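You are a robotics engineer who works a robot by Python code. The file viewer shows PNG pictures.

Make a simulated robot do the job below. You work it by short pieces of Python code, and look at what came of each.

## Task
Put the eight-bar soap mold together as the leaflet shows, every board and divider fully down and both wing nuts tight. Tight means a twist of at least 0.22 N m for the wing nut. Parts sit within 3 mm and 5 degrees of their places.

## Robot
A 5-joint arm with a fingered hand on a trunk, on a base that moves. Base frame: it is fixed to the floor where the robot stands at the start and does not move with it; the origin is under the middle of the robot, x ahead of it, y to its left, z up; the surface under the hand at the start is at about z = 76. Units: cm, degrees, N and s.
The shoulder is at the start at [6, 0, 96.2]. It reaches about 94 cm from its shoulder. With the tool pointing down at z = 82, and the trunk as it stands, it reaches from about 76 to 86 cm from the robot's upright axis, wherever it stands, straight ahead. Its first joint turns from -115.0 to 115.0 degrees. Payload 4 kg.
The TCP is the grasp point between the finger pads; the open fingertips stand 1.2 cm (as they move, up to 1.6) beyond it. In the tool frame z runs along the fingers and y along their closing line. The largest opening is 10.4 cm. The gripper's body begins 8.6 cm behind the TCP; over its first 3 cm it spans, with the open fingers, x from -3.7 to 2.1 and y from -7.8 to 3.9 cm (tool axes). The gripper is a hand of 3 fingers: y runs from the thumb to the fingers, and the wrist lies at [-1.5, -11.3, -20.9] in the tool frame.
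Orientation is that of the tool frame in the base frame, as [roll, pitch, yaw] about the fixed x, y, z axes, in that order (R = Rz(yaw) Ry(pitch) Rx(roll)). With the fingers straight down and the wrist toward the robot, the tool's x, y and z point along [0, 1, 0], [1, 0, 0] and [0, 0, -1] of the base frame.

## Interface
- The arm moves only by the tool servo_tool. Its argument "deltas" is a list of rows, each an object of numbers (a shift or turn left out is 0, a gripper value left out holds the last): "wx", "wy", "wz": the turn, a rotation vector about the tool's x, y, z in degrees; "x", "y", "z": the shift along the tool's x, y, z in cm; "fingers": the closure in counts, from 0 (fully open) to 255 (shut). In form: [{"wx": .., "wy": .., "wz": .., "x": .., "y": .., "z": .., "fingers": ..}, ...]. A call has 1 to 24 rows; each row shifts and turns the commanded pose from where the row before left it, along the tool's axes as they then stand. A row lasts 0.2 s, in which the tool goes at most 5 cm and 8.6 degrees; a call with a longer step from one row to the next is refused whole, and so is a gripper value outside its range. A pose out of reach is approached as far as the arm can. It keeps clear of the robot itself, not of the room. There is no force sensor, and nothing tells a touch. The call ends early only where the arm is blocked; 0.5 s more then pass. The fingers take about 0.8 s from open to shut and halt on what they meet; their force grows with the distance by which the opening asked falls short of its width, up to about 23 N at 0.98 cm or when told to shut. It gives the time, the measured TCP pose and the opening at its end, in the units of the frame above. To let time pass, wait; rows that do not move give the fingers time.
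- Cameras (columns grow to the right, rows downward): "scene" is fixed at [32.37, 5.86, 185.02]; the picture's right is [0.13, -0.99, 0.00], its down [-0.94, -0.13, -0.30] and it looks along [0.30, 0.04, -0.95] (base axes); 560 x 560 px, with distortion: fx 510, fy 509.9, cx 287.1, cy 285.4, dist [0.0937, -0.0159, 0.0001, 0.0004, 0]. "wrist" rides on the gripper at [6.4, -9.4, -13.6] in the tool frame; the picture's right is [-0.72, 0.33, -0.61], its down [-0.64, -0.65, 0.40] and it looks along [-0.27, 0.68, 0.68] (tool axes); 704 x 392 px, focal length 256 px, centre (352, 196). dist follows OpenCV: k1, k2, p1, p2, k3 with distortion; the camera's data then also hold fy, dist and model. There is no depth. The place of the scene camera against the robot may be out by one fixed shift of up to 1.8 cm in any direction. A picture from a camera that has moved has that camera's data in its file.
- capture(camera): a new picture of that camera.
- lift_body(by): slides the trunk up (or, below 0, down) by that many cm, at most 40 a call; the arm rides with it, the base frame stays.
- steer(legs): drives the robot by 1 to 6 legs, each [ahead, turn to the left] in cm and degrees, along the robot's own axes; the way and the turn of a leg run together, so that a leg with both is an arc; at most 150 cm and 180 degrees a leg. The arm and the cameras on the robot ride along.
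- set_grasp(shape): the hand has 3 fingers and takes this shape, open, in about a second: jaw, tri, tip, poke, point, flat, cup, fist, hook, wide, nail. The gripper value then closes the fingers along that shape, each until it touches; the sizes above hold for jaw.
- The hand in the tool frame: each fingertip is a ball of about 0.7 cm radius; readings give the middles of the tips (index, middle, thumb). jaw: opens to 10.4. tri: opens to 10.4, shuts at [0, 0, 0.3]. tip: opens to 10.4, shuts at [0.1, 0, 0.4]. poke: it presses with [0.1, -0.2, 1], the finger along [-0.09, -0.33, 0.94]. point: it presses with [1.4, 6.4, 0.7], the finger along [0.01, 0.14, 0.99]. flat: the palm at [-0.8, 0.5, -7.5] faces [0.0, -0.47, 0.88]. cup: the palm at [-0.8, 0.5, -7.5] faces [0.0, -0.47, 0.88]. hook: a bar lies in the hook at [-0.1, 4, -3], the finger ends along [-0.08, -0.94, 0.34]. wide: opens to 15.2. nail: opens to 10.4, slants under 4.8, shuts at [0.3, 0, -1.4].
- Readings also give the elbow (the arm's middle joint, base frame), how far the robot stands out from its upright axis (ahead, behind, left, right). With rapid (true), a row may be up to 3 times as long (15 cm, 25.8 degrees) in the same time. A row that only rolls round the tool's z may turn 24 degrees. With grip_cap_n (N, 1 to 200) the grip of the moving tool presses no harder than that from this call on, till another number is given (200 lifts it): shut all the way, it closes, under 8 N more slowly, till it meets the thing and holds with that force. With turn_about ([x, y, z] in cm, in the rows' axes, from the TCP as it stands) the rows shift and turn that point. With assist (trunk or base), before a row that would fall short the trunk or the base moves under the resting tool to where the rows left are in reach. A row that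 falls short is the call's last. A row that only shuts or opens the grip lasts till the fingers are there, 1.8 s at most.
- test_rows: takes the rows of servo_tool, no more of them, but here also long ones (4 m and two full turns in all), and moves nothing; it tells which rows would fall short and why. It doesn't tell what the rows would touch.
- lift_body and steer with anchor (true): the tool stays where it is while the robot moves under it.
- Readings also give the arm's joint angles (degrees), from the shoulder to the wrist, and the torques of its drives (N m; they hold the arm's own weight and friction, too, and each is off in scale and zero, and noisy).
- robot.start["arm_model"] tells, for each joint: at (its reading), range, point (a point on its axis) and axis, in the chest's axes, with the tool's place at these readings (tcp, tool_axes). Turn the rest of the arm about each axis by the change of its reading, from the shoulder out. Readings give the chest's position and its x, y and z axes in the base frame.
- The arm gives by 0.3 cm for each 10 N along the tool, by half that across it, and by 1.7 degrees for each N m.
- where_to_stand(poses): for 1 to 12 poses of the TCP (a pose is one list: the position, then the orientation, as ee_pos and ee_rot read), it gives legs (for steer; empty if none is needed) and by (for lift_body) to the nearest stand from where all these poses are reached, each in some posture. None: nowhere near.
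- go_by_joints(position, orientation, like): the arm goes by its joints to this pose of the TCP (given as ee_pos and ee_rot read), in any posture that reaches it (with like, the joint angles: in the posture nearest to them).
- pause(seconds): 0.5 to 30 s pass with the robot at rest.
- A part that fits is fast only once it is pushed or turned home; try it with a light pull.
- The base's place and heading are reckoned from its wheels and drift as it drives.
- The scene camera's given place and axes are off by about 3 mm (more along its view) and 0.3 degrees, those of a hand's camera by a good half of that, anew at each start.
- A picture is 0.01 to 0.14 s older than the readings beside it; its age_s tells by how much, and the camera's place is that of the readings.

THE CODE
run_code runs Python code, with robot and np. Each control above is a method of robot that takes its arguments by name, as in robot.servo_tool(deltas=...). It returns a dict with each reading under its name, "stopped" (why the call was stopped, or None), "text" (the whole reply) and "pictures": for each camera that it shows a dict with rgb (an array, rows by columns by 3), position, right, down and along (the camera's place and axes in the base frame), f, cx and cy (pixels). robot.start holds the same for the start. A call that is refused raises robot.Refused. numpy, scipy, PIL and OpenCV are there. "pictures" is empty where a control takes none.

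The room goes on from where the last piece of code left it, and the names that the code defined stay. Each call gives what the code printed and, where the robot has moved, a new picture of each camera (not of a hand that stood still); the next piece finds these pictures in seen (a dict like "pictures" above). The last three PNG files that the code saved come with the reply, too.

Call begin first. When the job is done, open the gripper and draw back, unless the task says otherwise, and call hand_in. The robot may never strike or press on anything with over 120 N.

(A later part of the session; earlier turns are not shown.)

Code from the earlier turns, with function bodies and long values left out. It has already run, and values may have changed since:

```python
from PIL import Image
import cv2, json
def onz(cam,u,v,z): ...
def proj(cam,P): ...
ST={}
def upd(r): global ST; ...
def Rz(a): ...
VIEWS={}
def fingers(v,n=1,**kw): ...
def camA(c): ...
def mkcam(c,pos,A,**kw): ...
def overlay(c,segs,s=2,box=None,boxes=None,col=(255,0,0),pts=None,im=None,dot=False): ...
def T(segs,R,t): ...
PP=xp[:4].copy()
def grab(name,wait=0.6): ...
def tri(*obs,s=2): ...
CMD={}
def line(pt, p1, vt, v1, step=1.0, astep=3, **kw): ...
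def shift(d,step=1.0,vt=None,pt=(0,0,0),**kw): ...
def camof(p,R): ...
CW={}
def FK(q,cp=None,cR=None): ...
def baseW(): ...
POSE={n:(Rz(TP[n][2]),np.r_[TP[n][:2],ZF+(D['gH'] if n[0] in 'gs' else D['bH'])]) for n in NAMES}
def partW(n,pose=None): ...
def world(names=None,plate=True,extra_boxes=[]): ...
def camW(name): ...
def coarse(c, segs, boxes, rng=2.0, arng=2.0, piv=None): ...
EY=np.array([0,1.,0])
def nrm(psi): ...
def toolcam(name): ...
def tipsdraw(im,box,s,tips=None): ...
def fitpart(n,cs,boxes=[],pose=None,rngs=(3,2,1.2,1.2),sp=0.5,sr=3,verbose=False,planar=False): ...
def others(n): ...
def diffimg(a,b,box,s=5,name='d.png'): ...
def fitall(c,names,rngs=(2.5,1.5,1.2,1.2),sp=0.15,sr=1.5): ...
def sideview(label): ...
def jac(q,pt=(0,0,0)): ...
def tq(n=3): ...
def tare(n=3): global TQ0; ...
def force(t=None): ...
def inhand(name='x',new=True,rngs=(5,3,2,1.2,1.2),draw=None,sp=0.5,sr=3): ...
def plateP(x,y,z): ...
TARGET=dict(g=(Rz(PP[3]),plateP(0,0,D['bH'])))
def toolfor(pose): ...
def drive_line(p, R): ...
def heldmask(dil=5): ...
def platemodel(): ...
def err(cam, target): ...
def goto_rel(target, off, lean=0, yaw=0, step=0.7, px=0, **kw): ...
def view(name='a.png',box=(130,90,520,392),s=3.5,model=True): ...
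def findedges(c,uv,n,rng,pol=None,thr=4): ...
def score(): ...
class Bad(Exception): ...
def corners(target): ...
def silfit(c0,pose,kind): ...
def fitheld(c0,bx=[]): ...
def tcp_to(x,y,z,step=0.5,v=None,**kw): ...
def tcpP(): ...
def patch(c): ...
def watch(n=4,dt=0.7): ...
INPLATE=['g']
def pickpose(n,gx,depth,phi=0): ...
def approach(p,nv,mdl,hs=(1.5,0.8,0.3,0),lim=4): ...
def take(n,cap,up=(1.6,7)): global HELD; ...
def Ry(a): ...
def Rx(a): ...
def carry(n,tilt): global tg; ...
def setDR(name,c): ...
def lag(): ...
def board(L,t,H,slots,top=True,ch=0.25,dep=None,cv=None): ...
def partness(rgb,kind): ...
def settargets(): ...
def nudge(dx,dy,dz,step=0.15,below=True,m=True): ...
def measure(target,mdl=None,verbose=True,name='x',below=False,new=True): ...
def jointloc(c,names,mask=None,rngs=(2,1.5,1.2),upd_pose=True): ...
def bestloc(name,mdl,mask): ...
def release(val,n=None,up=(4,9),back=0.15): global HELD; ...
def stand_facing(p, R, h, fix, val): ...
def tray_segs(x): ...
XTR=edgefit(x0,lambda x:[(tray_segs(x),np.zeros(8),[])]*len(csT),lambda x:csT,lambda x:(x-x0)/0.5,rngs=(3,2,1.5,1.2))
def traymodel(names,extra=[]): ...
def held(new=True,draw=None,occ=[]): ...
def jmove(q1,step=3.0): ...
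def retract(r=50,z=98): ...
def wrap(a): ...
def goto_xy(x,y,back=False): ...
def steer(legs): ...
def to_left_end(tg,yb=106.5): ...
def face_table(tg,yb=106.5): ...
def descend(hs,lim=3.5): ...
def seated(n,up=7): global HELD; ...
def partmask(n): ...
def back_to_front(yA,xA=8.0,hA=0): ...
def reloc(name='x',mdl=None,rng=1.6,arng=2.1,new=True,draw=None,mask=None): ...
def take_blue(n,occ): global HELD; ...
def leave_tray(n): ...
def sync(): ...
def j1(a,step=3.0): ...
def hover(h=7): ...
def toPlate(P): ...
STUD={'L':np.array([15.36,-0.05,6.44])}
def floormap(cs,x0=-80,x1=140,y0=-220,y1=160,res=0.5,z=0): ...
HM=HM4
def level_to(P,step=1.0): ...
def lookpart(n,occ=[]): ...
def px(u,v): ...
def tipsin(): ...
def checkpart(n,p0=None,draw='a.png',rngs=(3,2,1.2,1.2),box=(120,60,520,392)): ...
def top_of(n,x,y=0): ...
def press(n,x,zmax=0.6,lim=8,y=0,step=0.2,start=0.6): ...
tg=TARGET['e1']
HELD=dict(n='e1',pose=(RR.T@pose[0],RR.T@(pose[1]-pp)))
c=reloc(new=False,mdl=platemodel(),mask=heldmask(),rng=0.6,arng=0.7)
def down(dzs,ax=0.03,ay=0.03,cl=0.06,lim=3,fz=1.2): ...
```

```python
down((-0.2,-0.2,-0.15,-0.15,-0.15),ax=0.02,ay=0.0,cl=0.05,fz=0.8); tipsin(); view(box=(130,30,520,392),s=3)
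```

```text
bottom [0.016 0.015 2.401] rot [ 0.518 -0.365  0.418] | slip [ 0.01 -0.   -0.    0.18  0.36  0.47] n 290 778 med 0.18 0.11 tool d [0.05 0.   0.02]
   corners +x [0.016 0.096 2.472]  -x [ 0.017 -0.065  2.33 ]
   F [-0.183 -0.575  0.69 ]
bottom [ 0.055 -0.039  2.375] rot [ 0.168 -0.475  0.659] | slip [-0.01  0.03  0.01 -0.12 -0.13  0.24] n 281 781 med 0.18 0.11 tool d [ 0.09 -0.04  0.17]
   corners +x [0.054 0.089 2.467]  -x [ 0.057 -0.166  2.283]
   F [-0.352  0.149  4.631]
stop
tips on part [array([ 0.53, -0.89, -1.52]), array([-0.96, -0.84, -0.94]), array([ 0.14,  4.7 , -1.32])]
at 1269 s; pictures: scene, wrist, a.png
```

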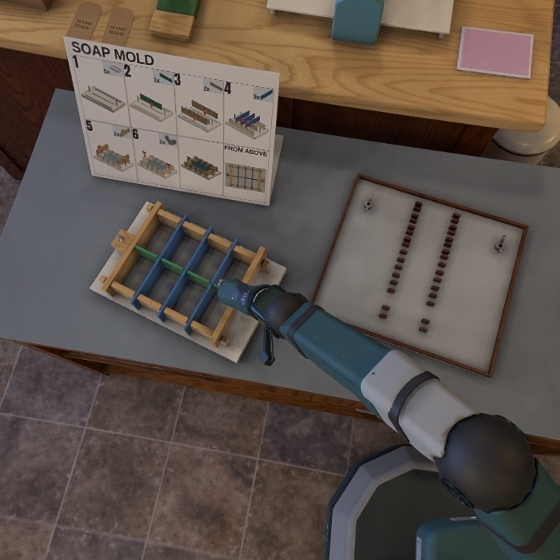

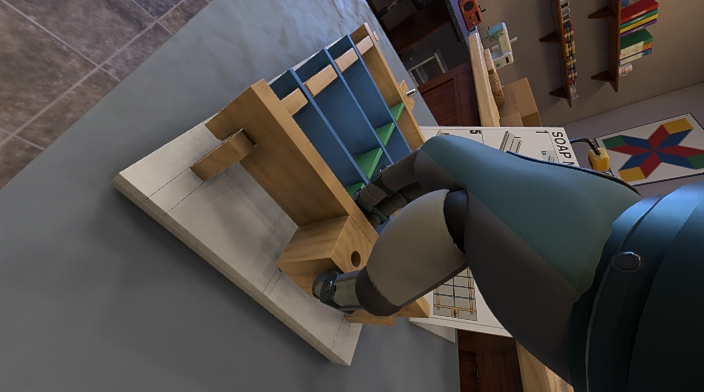

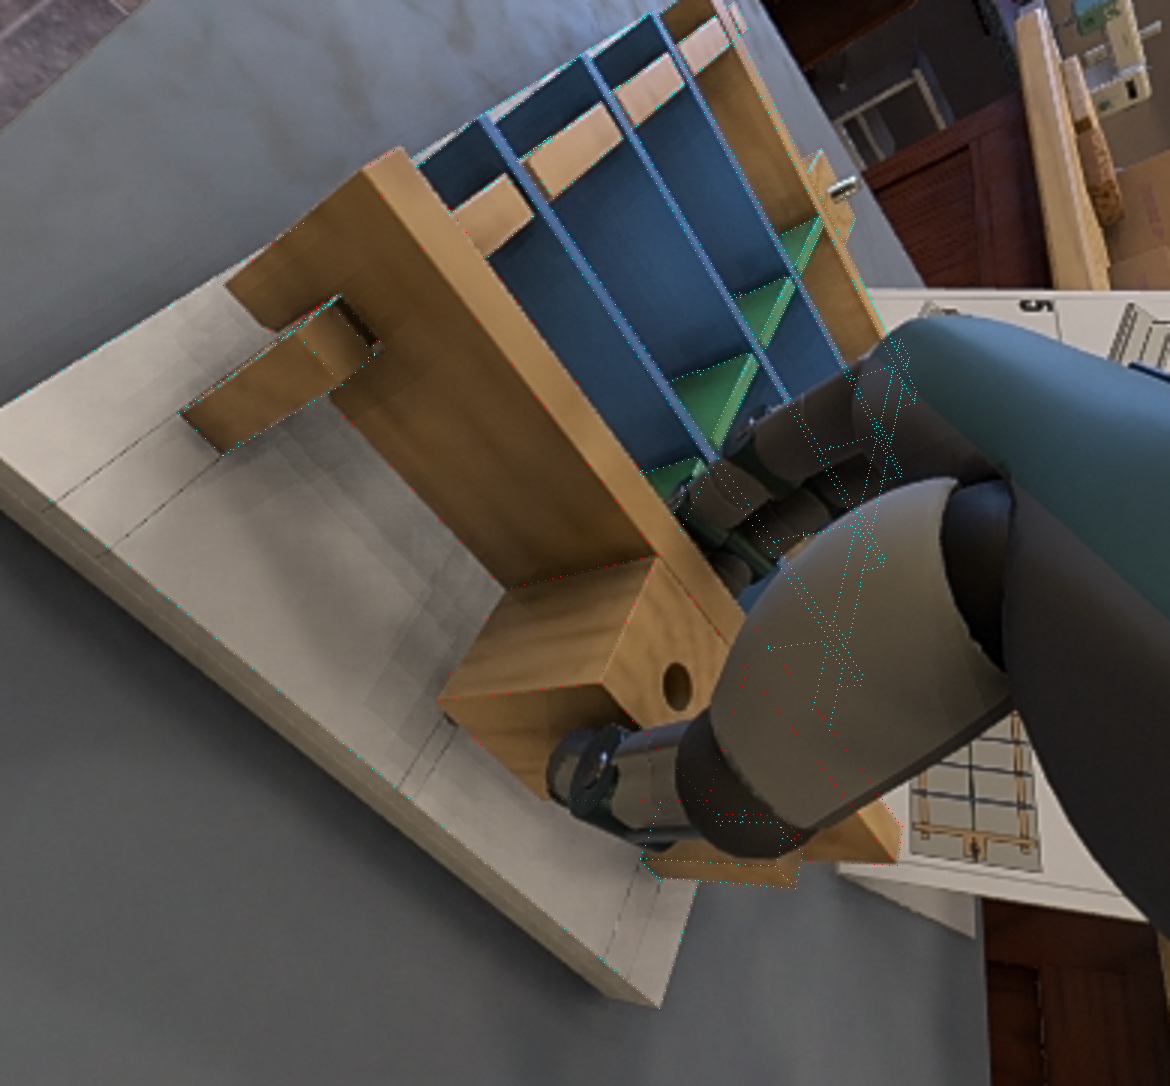

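```python
shift([0,0,0.3],vt=EY); last=HELD['W']
fingers(137,3,grip_cap_n=200); print(ST['w']); fingers(118,2); print(ST['w'])
shift([0,0,3],vt=EY,step=0.6); shift([0,0,4],vt=EY,step=1); HELD={}
pose,c=checkpart('e1',last,box=(100,20,500,392))
```

```text
4.78
5.47
reloc coarse [0.25 0.05 0.  ] dp [ 0.019  0.017 -0.021] drot [ 0.225 -0.032 -0.052] n 959 med 0.097 base [ 10.373 -37.22 ] 0.5 DRz -0.05
e1 off [-0.04 -0.02  0.  ] rot [-0.29  0.28 -0.19] 303 0.16 ends [np.float64(-0.05), np.float64(0.06)]
at 1276 s; pictures: scene, wrist, a.png
```

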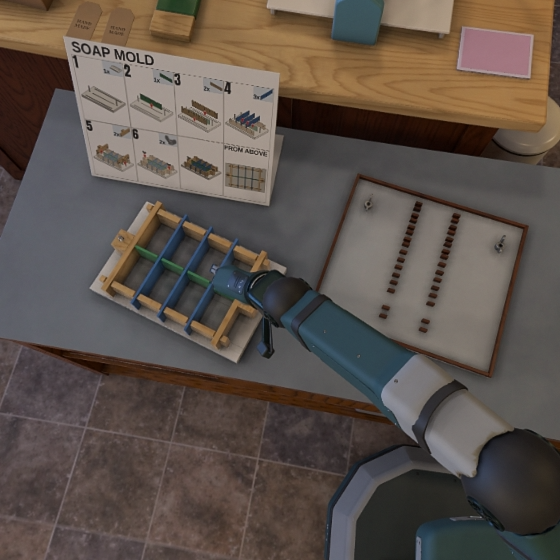

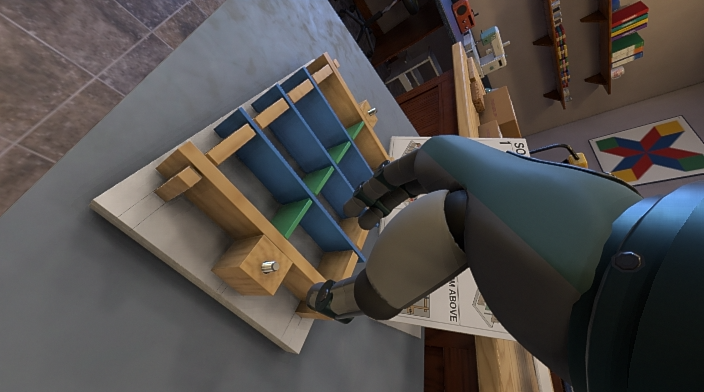

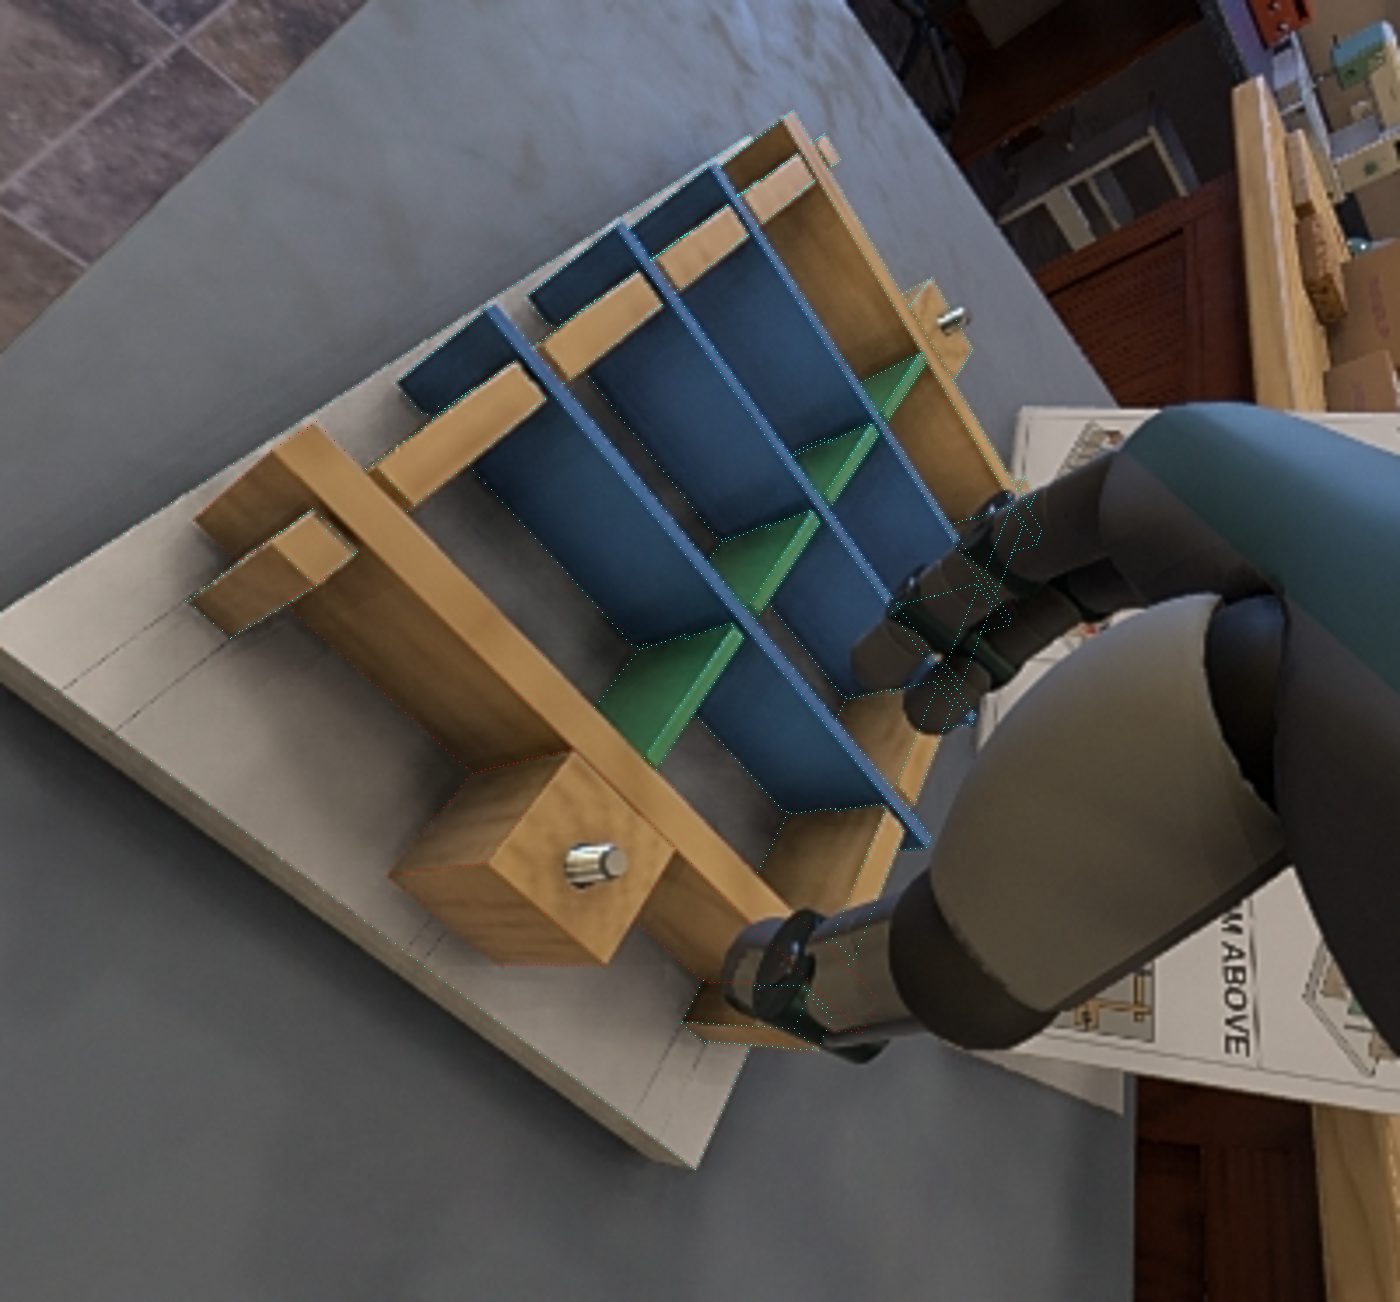

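```python
POSE['e1']=TARGET['e1']; INPLATE.append('e1'); VIEWS['sr0']=dict(VIEWS['x'],loc=c)
for i,(P,ps) in enumerate([(plateP(-19,-2,11),62),(plateP(-17,-5,14),50),(plateP(-21,-4,9),40)]):
    line([0,0,0],P,EY,nrm(ps),step=1.2); n='sr%d'%(i+1); c=reloc(name=n,mdl=platemodel(),rng=0.4,arng=0.7,mask=HM); VIEWS[n]['loc']=jointloc(c,INPLATE,HM)
ims=[]; bx=[]
for i in range(4):
    c=VIEWS['sr%d'%i]['loc']; u,v=proj(c,plateP(-15.4,0,6)[None])[0].astype(int); box=(u-30,v-30,u+30,v+30); bx.append(box[:2])
    ims.append(np.array(overlay(c,[],10,box=box,pts=proj(c,plateP(-15.38,0,6.45)[None]))))
Image.fromarray(np.vstack([np.hstack(ims[:2]),np.hstack(ims[2:])])).save('a.png'); print(bx)
```

```text
reloc coarse [-0.2  -0.25  0.  ] dp [-0.005 -0.073  0.007] drot [ 0.215 -0.165  0.104] n 1280 med 0.127 base [ 10.459 -37.383] 0.6 DRz 0.02
reloc coarse [ 0.05 -0.1   0.  ] dp [-0.011 -0.023  0.034] drot [ 0.107 -0.085  0.016] n 1568 med 0.105 base [ 10.462 -37.421] 0.62 DRz 0.05
reloc coarse [-0.05 -0.05 -0.2 ] dp [0.006 0.04  0.001] drot [ 0.211 -0.294  0.161] n 1480 med 0.111 base [ 10.602 -37.524] 0.78 DRz -0.04
[(np.int64(242), np.int64(236)), (np.int64(267), np.int64(176)), (np.int64(206), np.int64(205)), (np.int64(244), np.int64(155))]
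at 1282 s; pictures: scene, wrist, a.png
```

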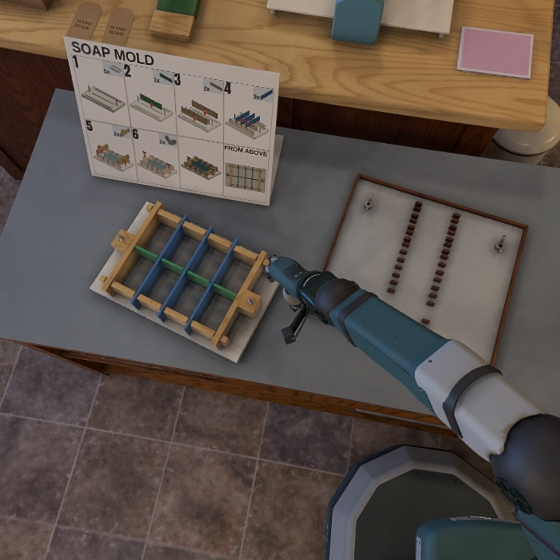

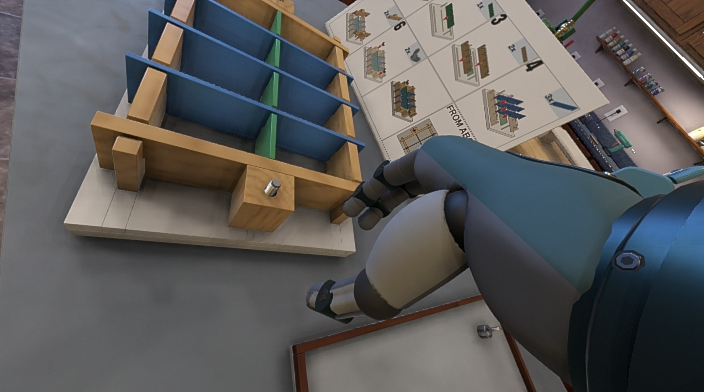

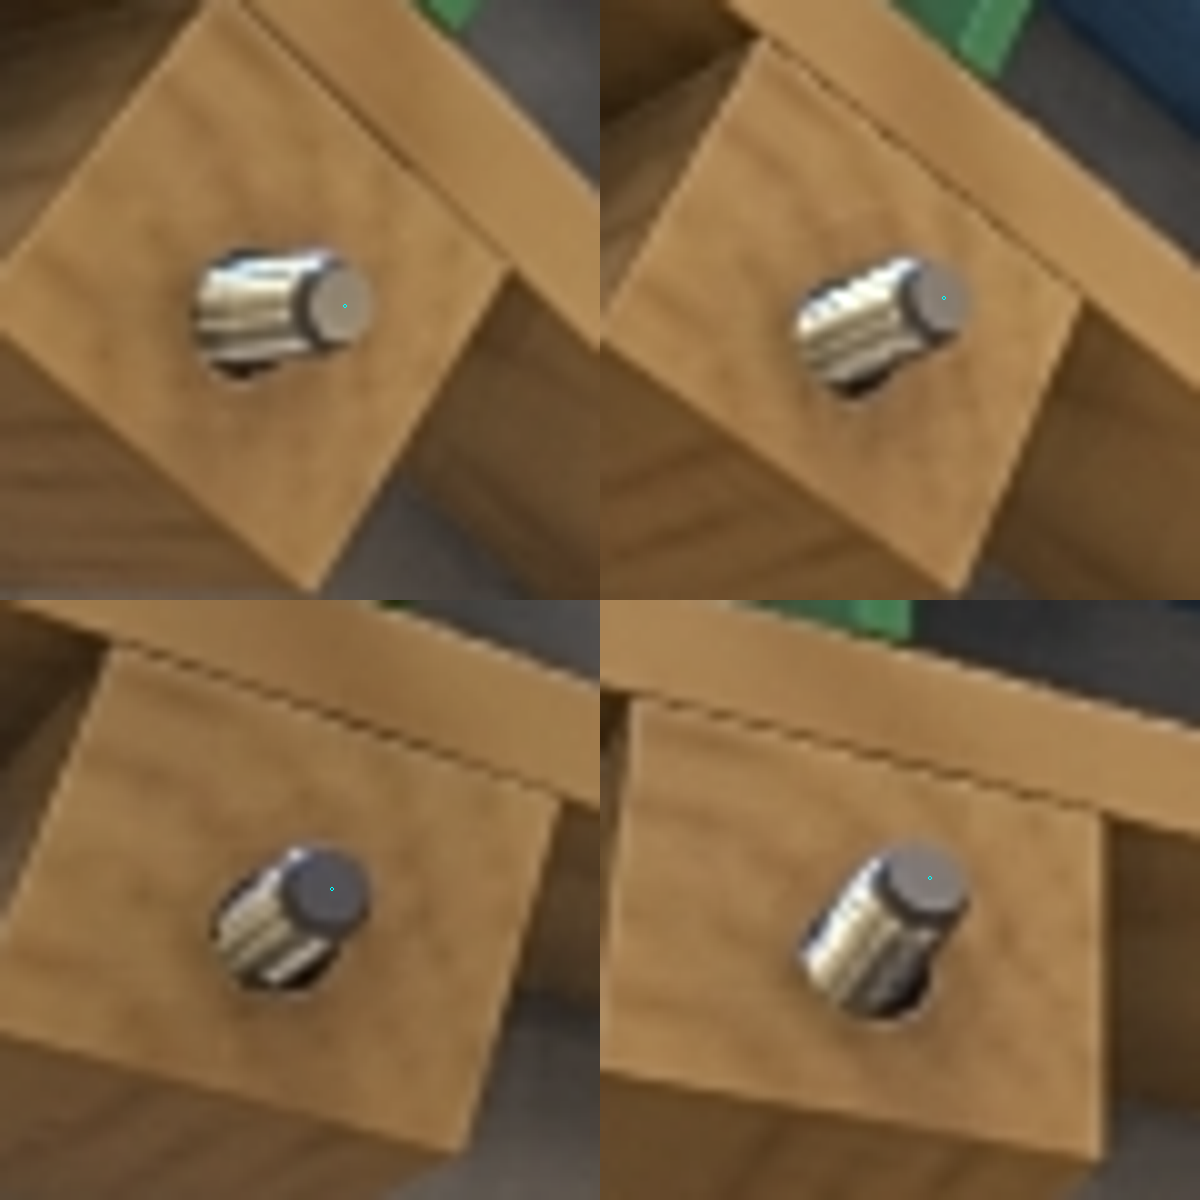

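```python
pt=[(343,305),(340,297),(330,288),(325,278)]
P,e=tri(*[(VIEWS['sr%d'%i]['loc'],pt[i][0]+10*bx[i][0],pt[i][1]+10*bx[i][1]) for i in range(4)],s=10); print(toPlate(P),e); STUD['R']=toPlate(P)
shift([0,0,5],vt=EY); retract(r=55); j1(0,4); NA=np.array([81.3,-35.5,77.5])
ims=[]; 
for i,(d,ps) in enumerate([((0,-5,8),0),((3,-4,6),-25),((-1,-5,6),25),((6,-6,9),0)]):
    line([0,0,0],NA+d,EY,nrm(ps),step=1.5); n='na%d'%i; grab(n); c=camW(n)
    try: c=reloc(name=n,new=False,mdl=traymodel([]),rng=0.3,arng=0,mask=HM)
    except Bad as ex: print(ex)
    VIEWS[n]['loc']=c; u,v=proj(c,(NA+[0,0,0.3])[None])[0].astype(int); box=(u-45,v-45,u+45,v+45); print(box,CMD['q'])
    ims.append(np.array(overlay(c,[],7,box=box,pts=proj(c,NA[None]))))
Image.fromarray(np.vstack([np.hstack(ims[:2]),np.hstack(ims[2:])])).save('a.png')
```

```text
[-15.37    0.017   6.423] 0.013778008342242862
reloc coarse [-0.3  0.5  0. ] dp [ 0.343 -0.735  0.3  ] drot [0.07  0.115 0.059] n 241 med 0.05 base [ 10.942 -38.332] 0.84 DRz 0.38
(np.int64(186), np.int64(186), np.int64(276), np.int64(276)) [ 4.555 42.094  0.    92.307  0.     8.509 -4.732]
reloc 135 0.04
(np.int64(220), np.int64(271), np.int64(310), np.int64(361)) [ 4.419 46.831  0.    90.813  0.     2.08  27.208]
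reloc 195 0.08
(np.int64(231), np.int64(139), np.int64(321), np.int64(229)) [  2.232  41.948   0.     99.739   0.     -3.89  -33.824]
reloc 183 0.04
(np.int64(126), np.int64(251), np.int64(216), np.int64(341)) [ 4.48  49.664  0.    76.453  0.    16.799 -4.564]
at 1303 s; pictures: scene, wrist, bad.png, a.png
```

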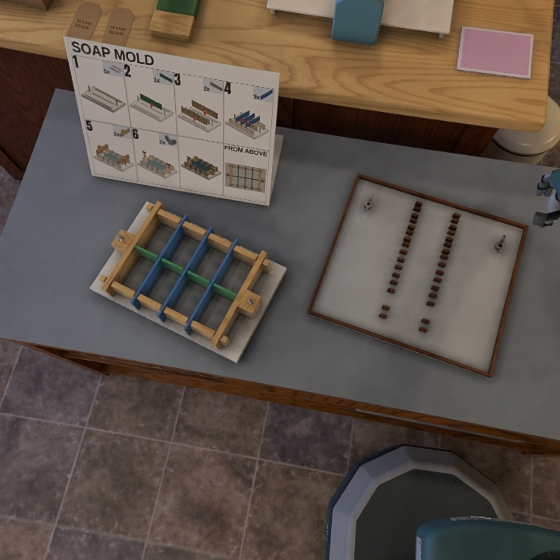

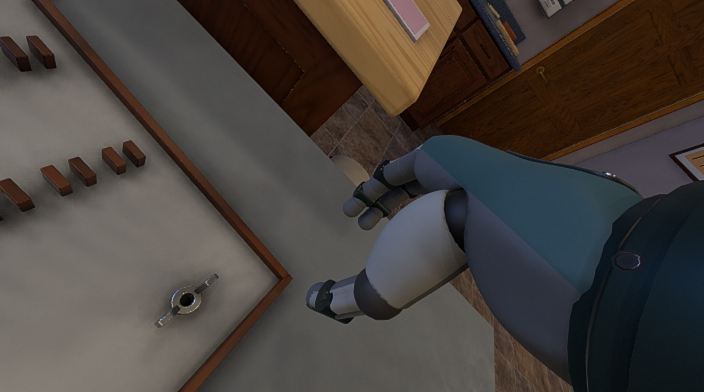

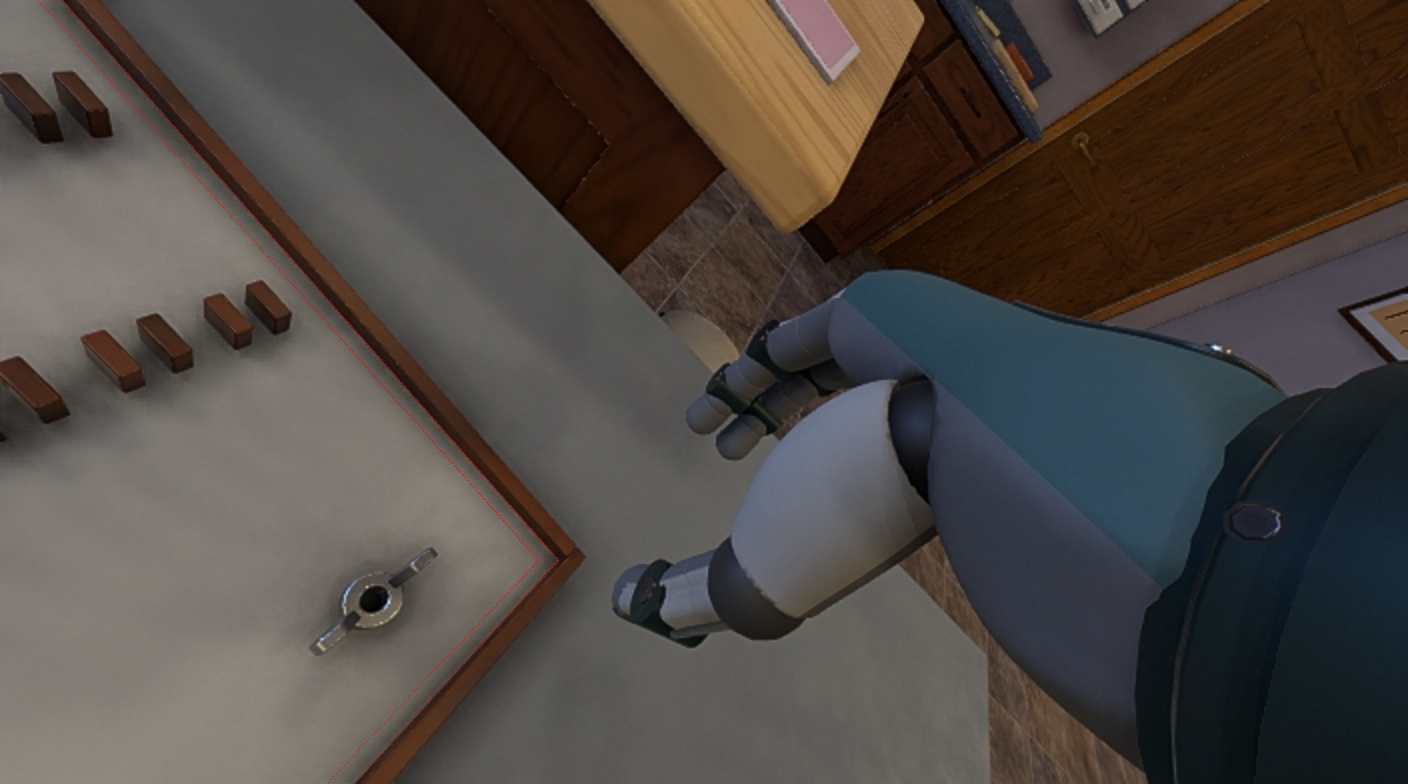

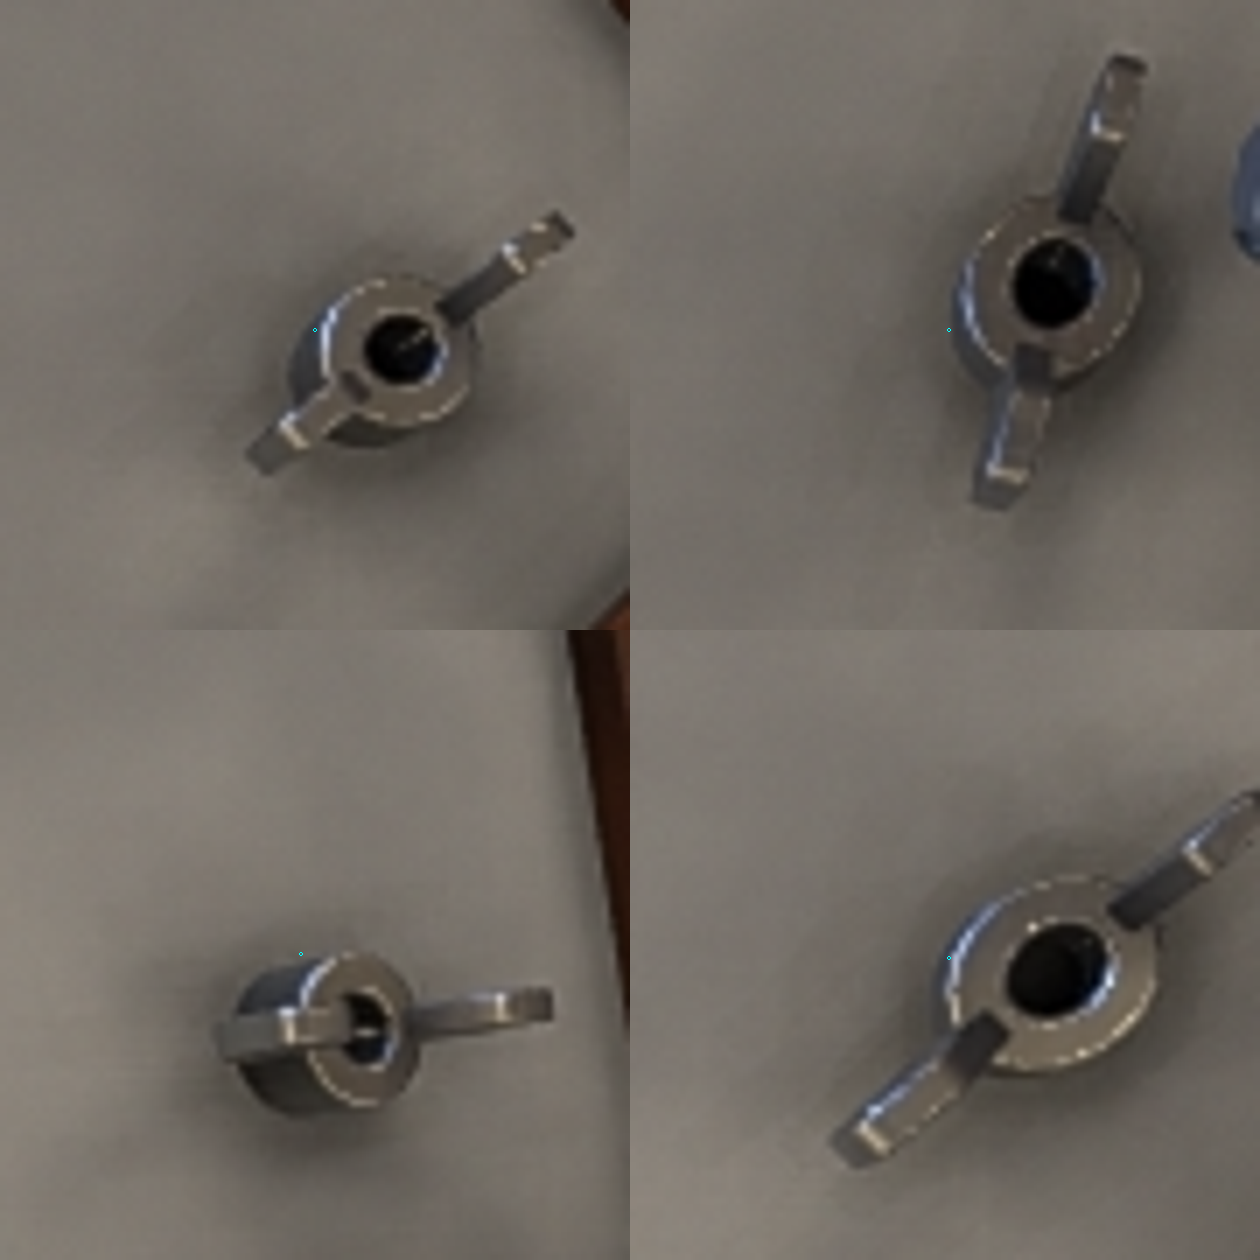

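```python
bxs={'na0':(186,186),'na1':(220,271),'na2':(231,139),'na3':(126,251)}
def trin(obs):
    return tri(*[(VIEWS[k]['loc'],u+7*bxs[k][0],v+7*bxs[k][1]) for k,(u,v) in obs.items()],s=7)
H,e=trin({'na0':(402,349),'na1':(1056-630,283),'na2':(360,1030-630),'na3':(1058-630,970-630)}); print('hub top',H,e)
for nme,o in dict(far_inner_top={'na0':(515,260),'na1':(1106-630,132),'na2':(500,1008-630),'na3':(1198-630,860-630)},
                  near_outer_top={'na0':(292,433),'na1':(1008-630,472),'na2':(290,1027-630),'na3':(872-630,1138-630)},
                  far_root={'na0':(448,317),'na1':(1076-630,218),'na2':(415,1022-630),'na3':(1120-630,918-630)},
                  near_low={'na0':(256,464),'na1':(992-630,505),'na2':(220,1040-630),'na3':(847-630,1157-630)},
                  far_outer={'na0':(556,231),'na1':(1126-630,72),'na2':(535,1003-630)}).items():
    P,e=trin(o); d=P-H; print(nme,d,'r %.2f az %.1f'%(np.hypot(*d[:2]),np.degrees(np.arctan2(d[1],d[0]))),round(e,3))
ims=[np.array(Image.fromarray(VIEWS['nut1']['rgb'][135:225,42:142]).resize((700,630),Image.BICUBIC)),np.array(Image.fromarray(VIEWS['nut3']['rgb'][128:218,95:195]).resize((700,630),Image.BICUBIC))]
Image.fromarray(np.hstack(ims)).save('a.png')
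```

```text
hub top [ 81.694 -36.452  77.615] 0.09281075939192174
far_inner_top [ 1.248 -0.251  1.034] r 1.27 az -11.4 0.078
near_outer_top [-1.941  0.441  1.135] r 1.99 az 167.2 0.092
far_root [ 0.584 -0.125  0.264] r 0.60 az -12.1 0.091
near_low [-2.073  0.443  0.181] r 2.12 az 167.9 0.074
far_outer [ 1.968 -0.435  0.925] r 2.02 az -12.5 0.065
at 1303 s; pictures: a.png
```

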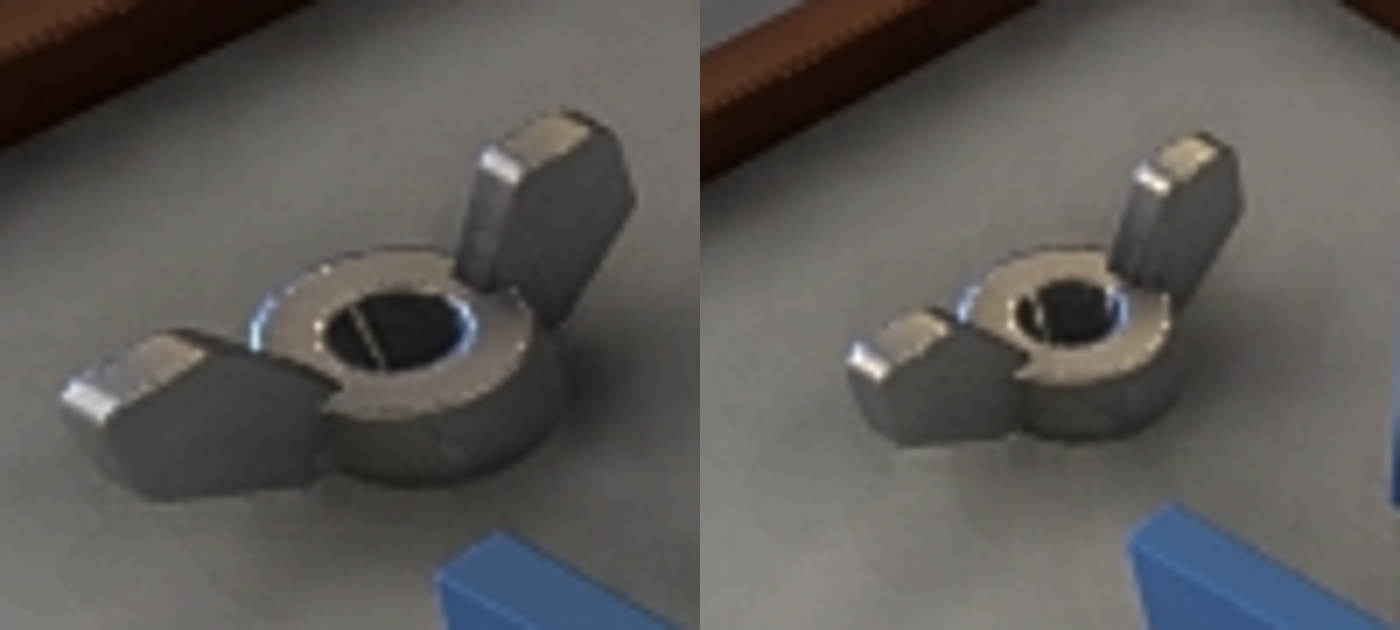

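```python
p0,R0=FK(CMD['q']); Hq=H.copy(); CW0={k:v.copy() for k,v in CW.items()}
shift([0,0,8],vt=EY,step=1.5); retract(r=55); line([0,0,0],plateP(-24,0,15),EY,nrm(40),step=2.5,astep=4)
c=reloc(mdl=platemodel(),rng=1.4,arng=0.7,mask=HM)
H=CW['R']@CW0['R'].T@(Hq-CW0['p'])+CW['p']; print('nut',H)
upd(robot.set_grasp(shape='tip')); upd(robot.pause(seconds=0.5)); print(ST['tips'].tolist(),ST['w'])
for v in (100,120,140,160):
    fingers(v,2); print(v,ST['tips'].tolist(),ST['w'])
fingers(120,2); grab('tip120'); Image.fromarray(VIEWS['tip120']['rgb'][120:392,250:550]).resize((1200,1088),Image.BICUBIC).save('a.png')
```

```text
reloc coarse [ 0.25 -0.7   0.  ] dp [-0.156  0.793 -0.243] drot [-0.196  0.171 -0.17 ] n 1249 med 0.098 base [ 10.647 -37.403] 0.67 DRz 0.05
nut [ 81.403 -35.733  77.372]
[[0.0, 5.77, 0.23], [-0.79, -0.46, -4.7], [0.01, -5.86, 0.23]] 9.93
100 [[-0.05, 3.9, 0.4], [-0.79, -0.46, -4.7], [0.0, -3.91, 0.39]] 6.61
120 [[0.01, 3.33, 0.39], [-0.79, -0.46, -4.7], [-0.04, -3.6, 0.36]] 5.45
140 [[-0.03, 3.01, 0.38], [-0.79, -0.46, -4.7], [-0.02, -3.09, 0.37]] 4.6
160 [[0.06, 2.64, 0.4], [-0.79, -0.46, -4.7], [0.02, -2.72, 0.29]] 3.64
at 1320 s; pictures: scene, wrist, a.png
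```

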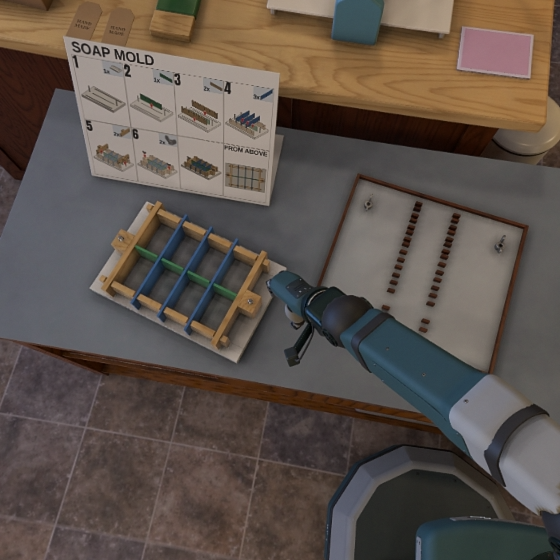

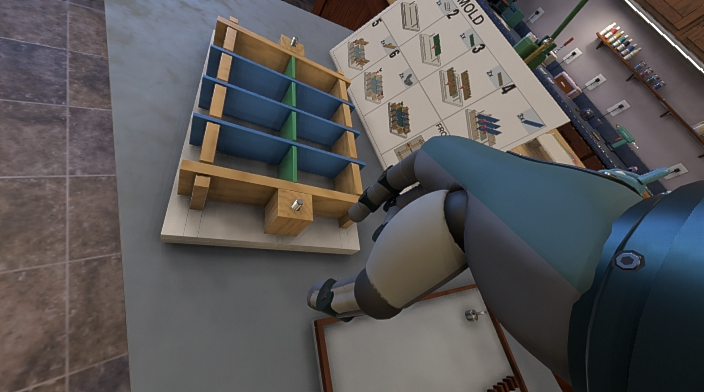

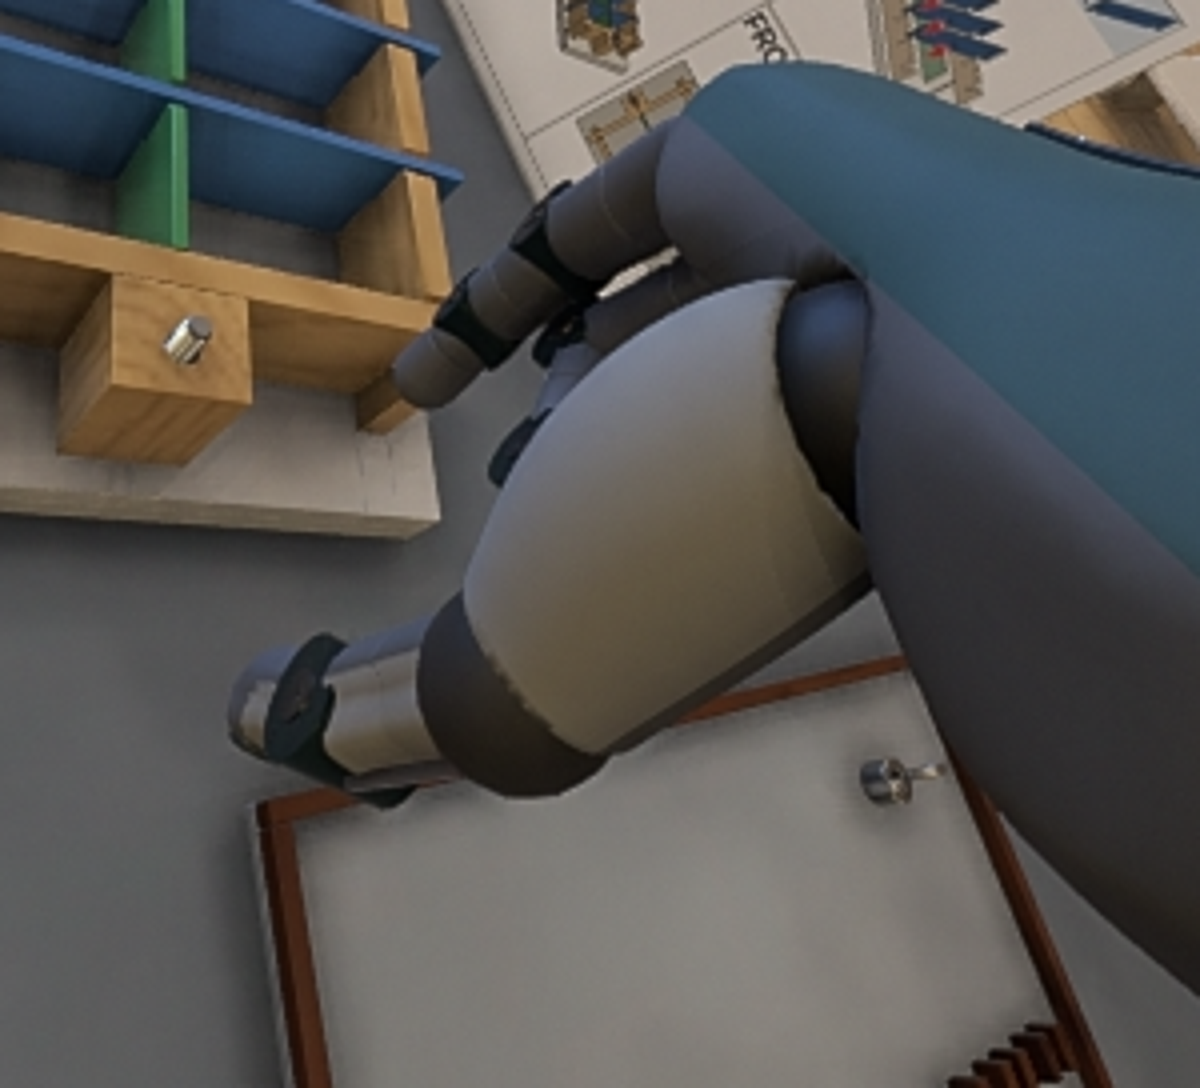

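```python
WING=np.array([(0.58,0.0),(0.6,0.2),(1.25,1.05),(1.95,1.1),(2.15,0.2),(0.88,-0.6)])
def nutsegs(hb=1.0):
    a=np.linspace(0,2*np.pi,25); s=[]
    for r,z in ((0.88,0),(0.43,0),(0.88,-hb)):
        P=np.stack([r*np.cos(a),r*np.sin(a),np.full(25,z)],1); s+=[[P[k],P[k+1]] for k in range(24)]
    for sx in (1,-1):
        for y in (0.2,-0.2):
            P=np.array([[sx*r,y,z] for r,z in WING]); s+=[[P[k],P[k+1]] for k in range(len(P)-1)]
        for r,z in WING[1:5]: s.append([[sx*r,-0.2,z],[sx*r,0.2,z]])
    return np.array(s,float)
NS=nutsegs()
def kc(name):
    g=camof(*FK(CMD['q'])); return mkcam(VIEWS[name],g['position'],camA(g))
def zoomnut(c,Rn,tn,half=40,s=8,model=True,gain=1.3):
    u,v=np.rint(proj(c,(tn+Rn@[0,0,0.2])[None])[0]).astype(int); u=np.clip(u,half,704-half); v=np.clip(v,half,392-half); box=(u-half,v-half,u+half,v+half)
    c2=dict(c,rgb=np.clip(c['rgb']*gain,0,255).astype(np.uint8))
    return np.array(overlay(c2,T(NS,Rn,tn) if model else [],s,box=box)),box
def holepx(c,P,rad=7,thr=None):
    u,v=proj(c,np.array(P)[None])[0]; g=c['rgb'].astype(float).mean(2); x0,y0=int(u)-16,int(v)-16
    w=cv2.resize(g[y0:y0+33,x0:x0+33],None,fx=6,fy=6,interpolation=cv2.INTER_CUBIC); yy,xx=np.mgrid[:198,:198]
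    near=np.hypot(xx-((u-x0+.5)*6-.5),yy-((v-y0+.5)*6-.5))<rad*6; lo=np.percentile(w[near],4); th=thr or lo+18
    m=cv2.morphologyEx((w<th).astype(np.uint8),cv2.MORPH_OPEN,np.ones((7,7),np.uint8)); m=cv2.morphologyEx(m,cv2.MORPH_CLOSE,np.ones((15,15),np.uint8))
    n,lab=cv2.connectedComponents(m); k=max(range(1,n),key=lambda k:((lab==k)&near).sum())
    hull=np.zeros_like(m); cv2.fillConvexPoly(hull,cv2.convexHull(np.argwhere(lab==k)[:,::-1].astype(np.int32)),1); M=cv2.moments(hull,True)
    return np.array([(M['m10']/M['m00']+.5)/6-.5+x0,(M['m01']/M['m00']+.5)/6-.5+y0]),M['m00']/36
NP=np.array([0,-0.05,0.37]); nvn=nrm(-12.2); Rn=Rz(-12.2); tn=H.copy()
retract(r=58); j1(0,4)
def survey(tn,Rn,nvn,ds=((0,0,7),(3.5,-1,5),(-2,-4,5),(0,0,3.5))):
    obs=[]; cs=[]
    for i,d in enumerate(ds):
        line(NP,tn+d,EY,nvn,step=1.2); grab('nv%d'%i); c=kc('nv%d'%i); uv,ar=holepx(c,tn,rad=9); obs.append((c,uv[0],uv[1])); cs.append(c); print(uv,ar)
    P,e=tri(*obs,s=1); print('hub top',P,e)
    ims=[zoomnut(c,Rn,P)[0] for c in cs]; Image.fromarray(np.vstack([np.hstack(ims[:2]),np.hstack(ims[2:])])).save('a.png'); return P
tn=survey(tn,Rn,nvn)
```

```text
[303.508 277.555] 54.861111111111114
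[287.276 313.055] 95.75
[273.207 229.293] 64.33333333333333
[320.45 265.85] 72.16666666666667
hub top [ 81.313 -35.64   77.474] 0.04944146522748284
at 1336 s; pictures: scene, wrist, a.png
```

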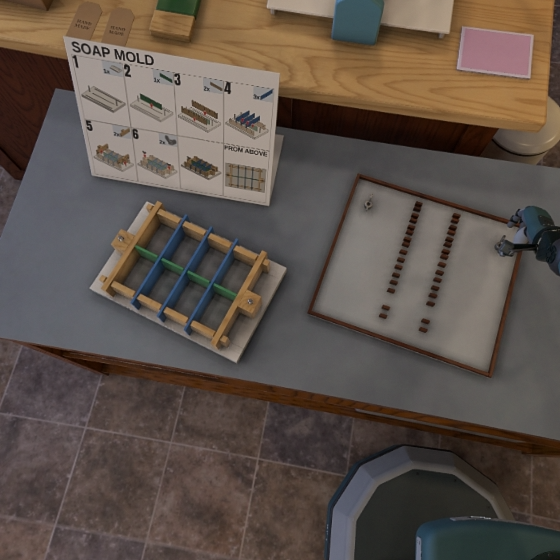

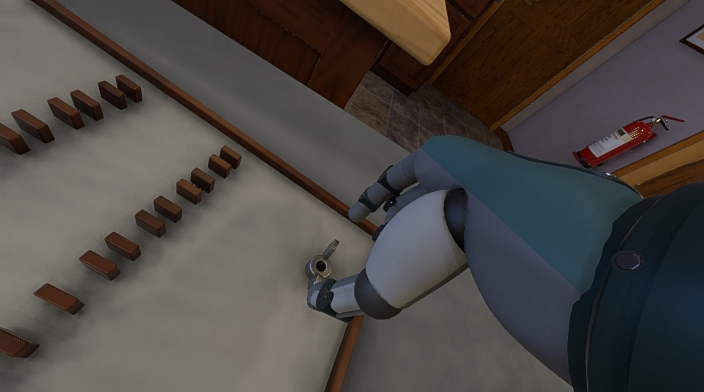

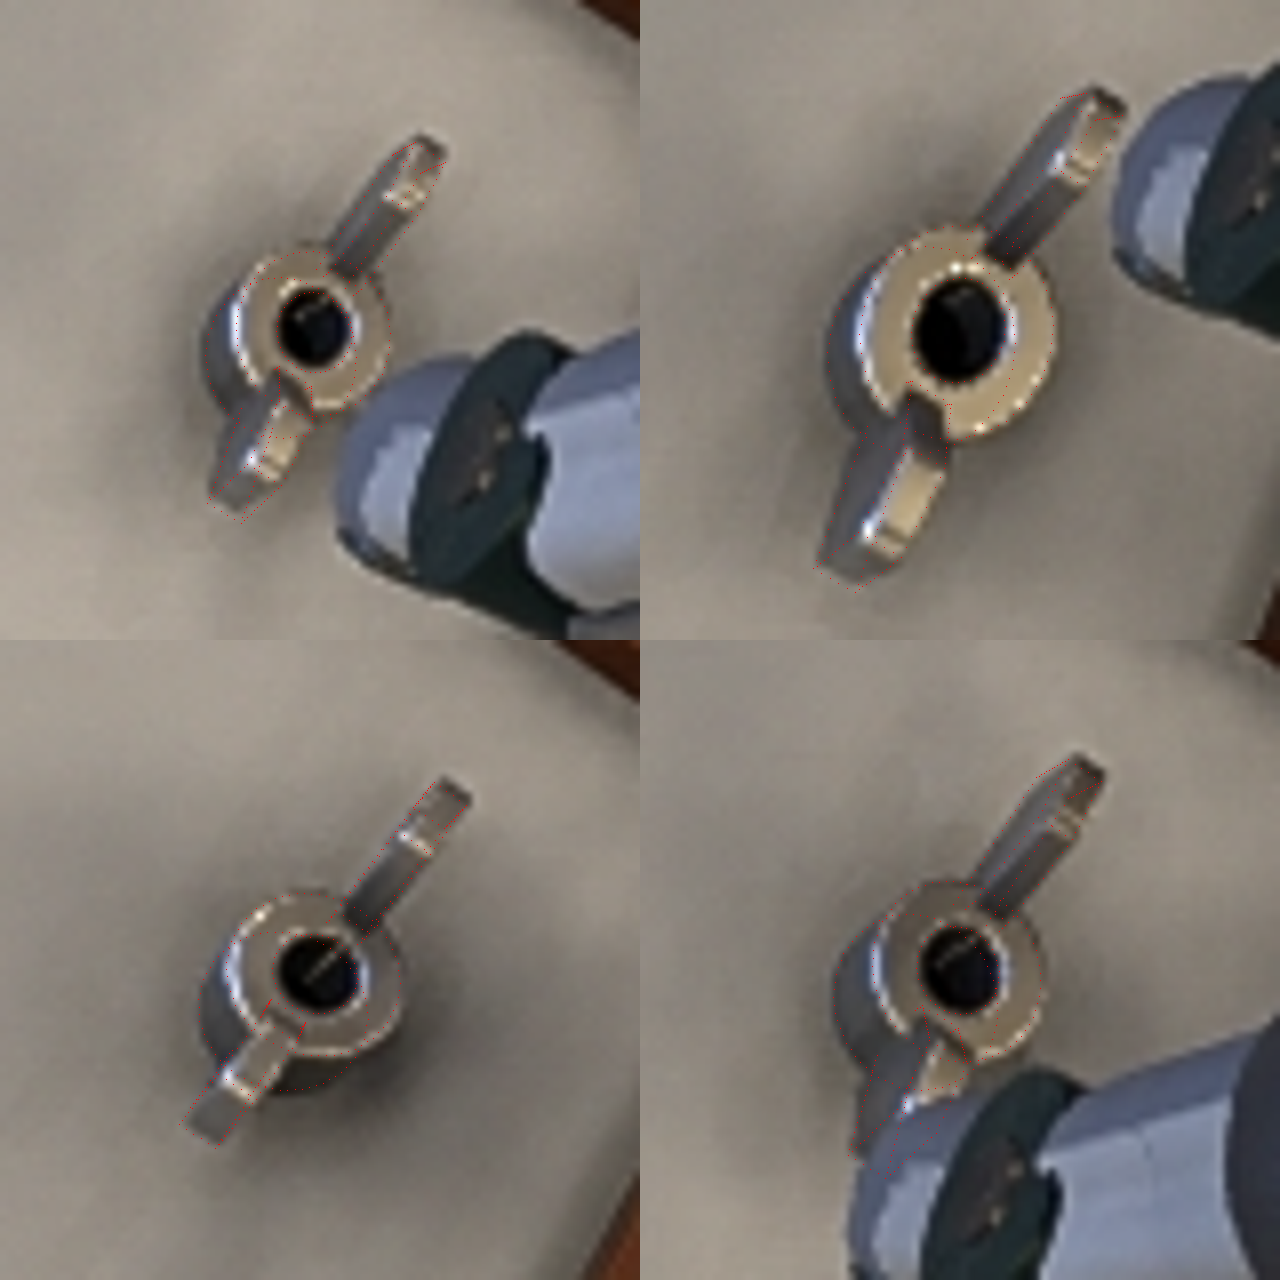

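```python
print(XTR); print([ (Rn.T@(p-tn)).round(1) for p in tray_segs(XTR)[:,0]])
line(NP,tn+[0,0,2.6],EY,nvn,step=0.5); tare(2)
for h in (1.7,1.0,0.5):
    line(NP,tn+[0,0,h],EY,nvn,step=0.35); F=force(tq(1)); print(h,F); assert np.linalg.norm(F)<2.5
grab('x'); c=kc('x'); uv,ar=holepx(c,tn); print(uv,proj(c,tn[None]),ar, Rn.T@(onz(c,*uv,tn[2])-tn))
p,R=FK(CMD['q']); print([(Rn.T@(p+R@t-tn)).round(2) for t in ST['tips']])
im,box=zoomnut(c,Rn,tn,half=65,s=8); Image.fromarray(im).save('a.png')
```

```text
[ 73.559 -18.343  77.503  77.802  19.894  17.889   0.641]
[array([ 6.7, -4.6,  0. ]), array([ 6.7, 35.2,  0. ]), array([-29.1,  35.2,   0. ]), array([-29.1,  -4.6,   0. ]), array([ 6., -4.,  0.]), array([ 6. , 34.5,  0. ]), array([-28.5,  34.5,   0. ]), array([-28.5,  -4. ,   0. ])]
1.7 [ 0.51   0.025 -0.681]
1.0 [ 0.585  0.055 -0.644]
0.5 [ 0.839 -0.014 -1.129]
[337.51  252.067] [[338.84  252.228]] 90.13888888888889 [-0.048  0.092  0.   ]
[array([ 3.55, -0.03,  0.47]), array([-0.41, -1.56,  5.39]), array([-3.44, -0.02,  0.62])]
at 1342 s; pictures: scene, wrist, a.png
```

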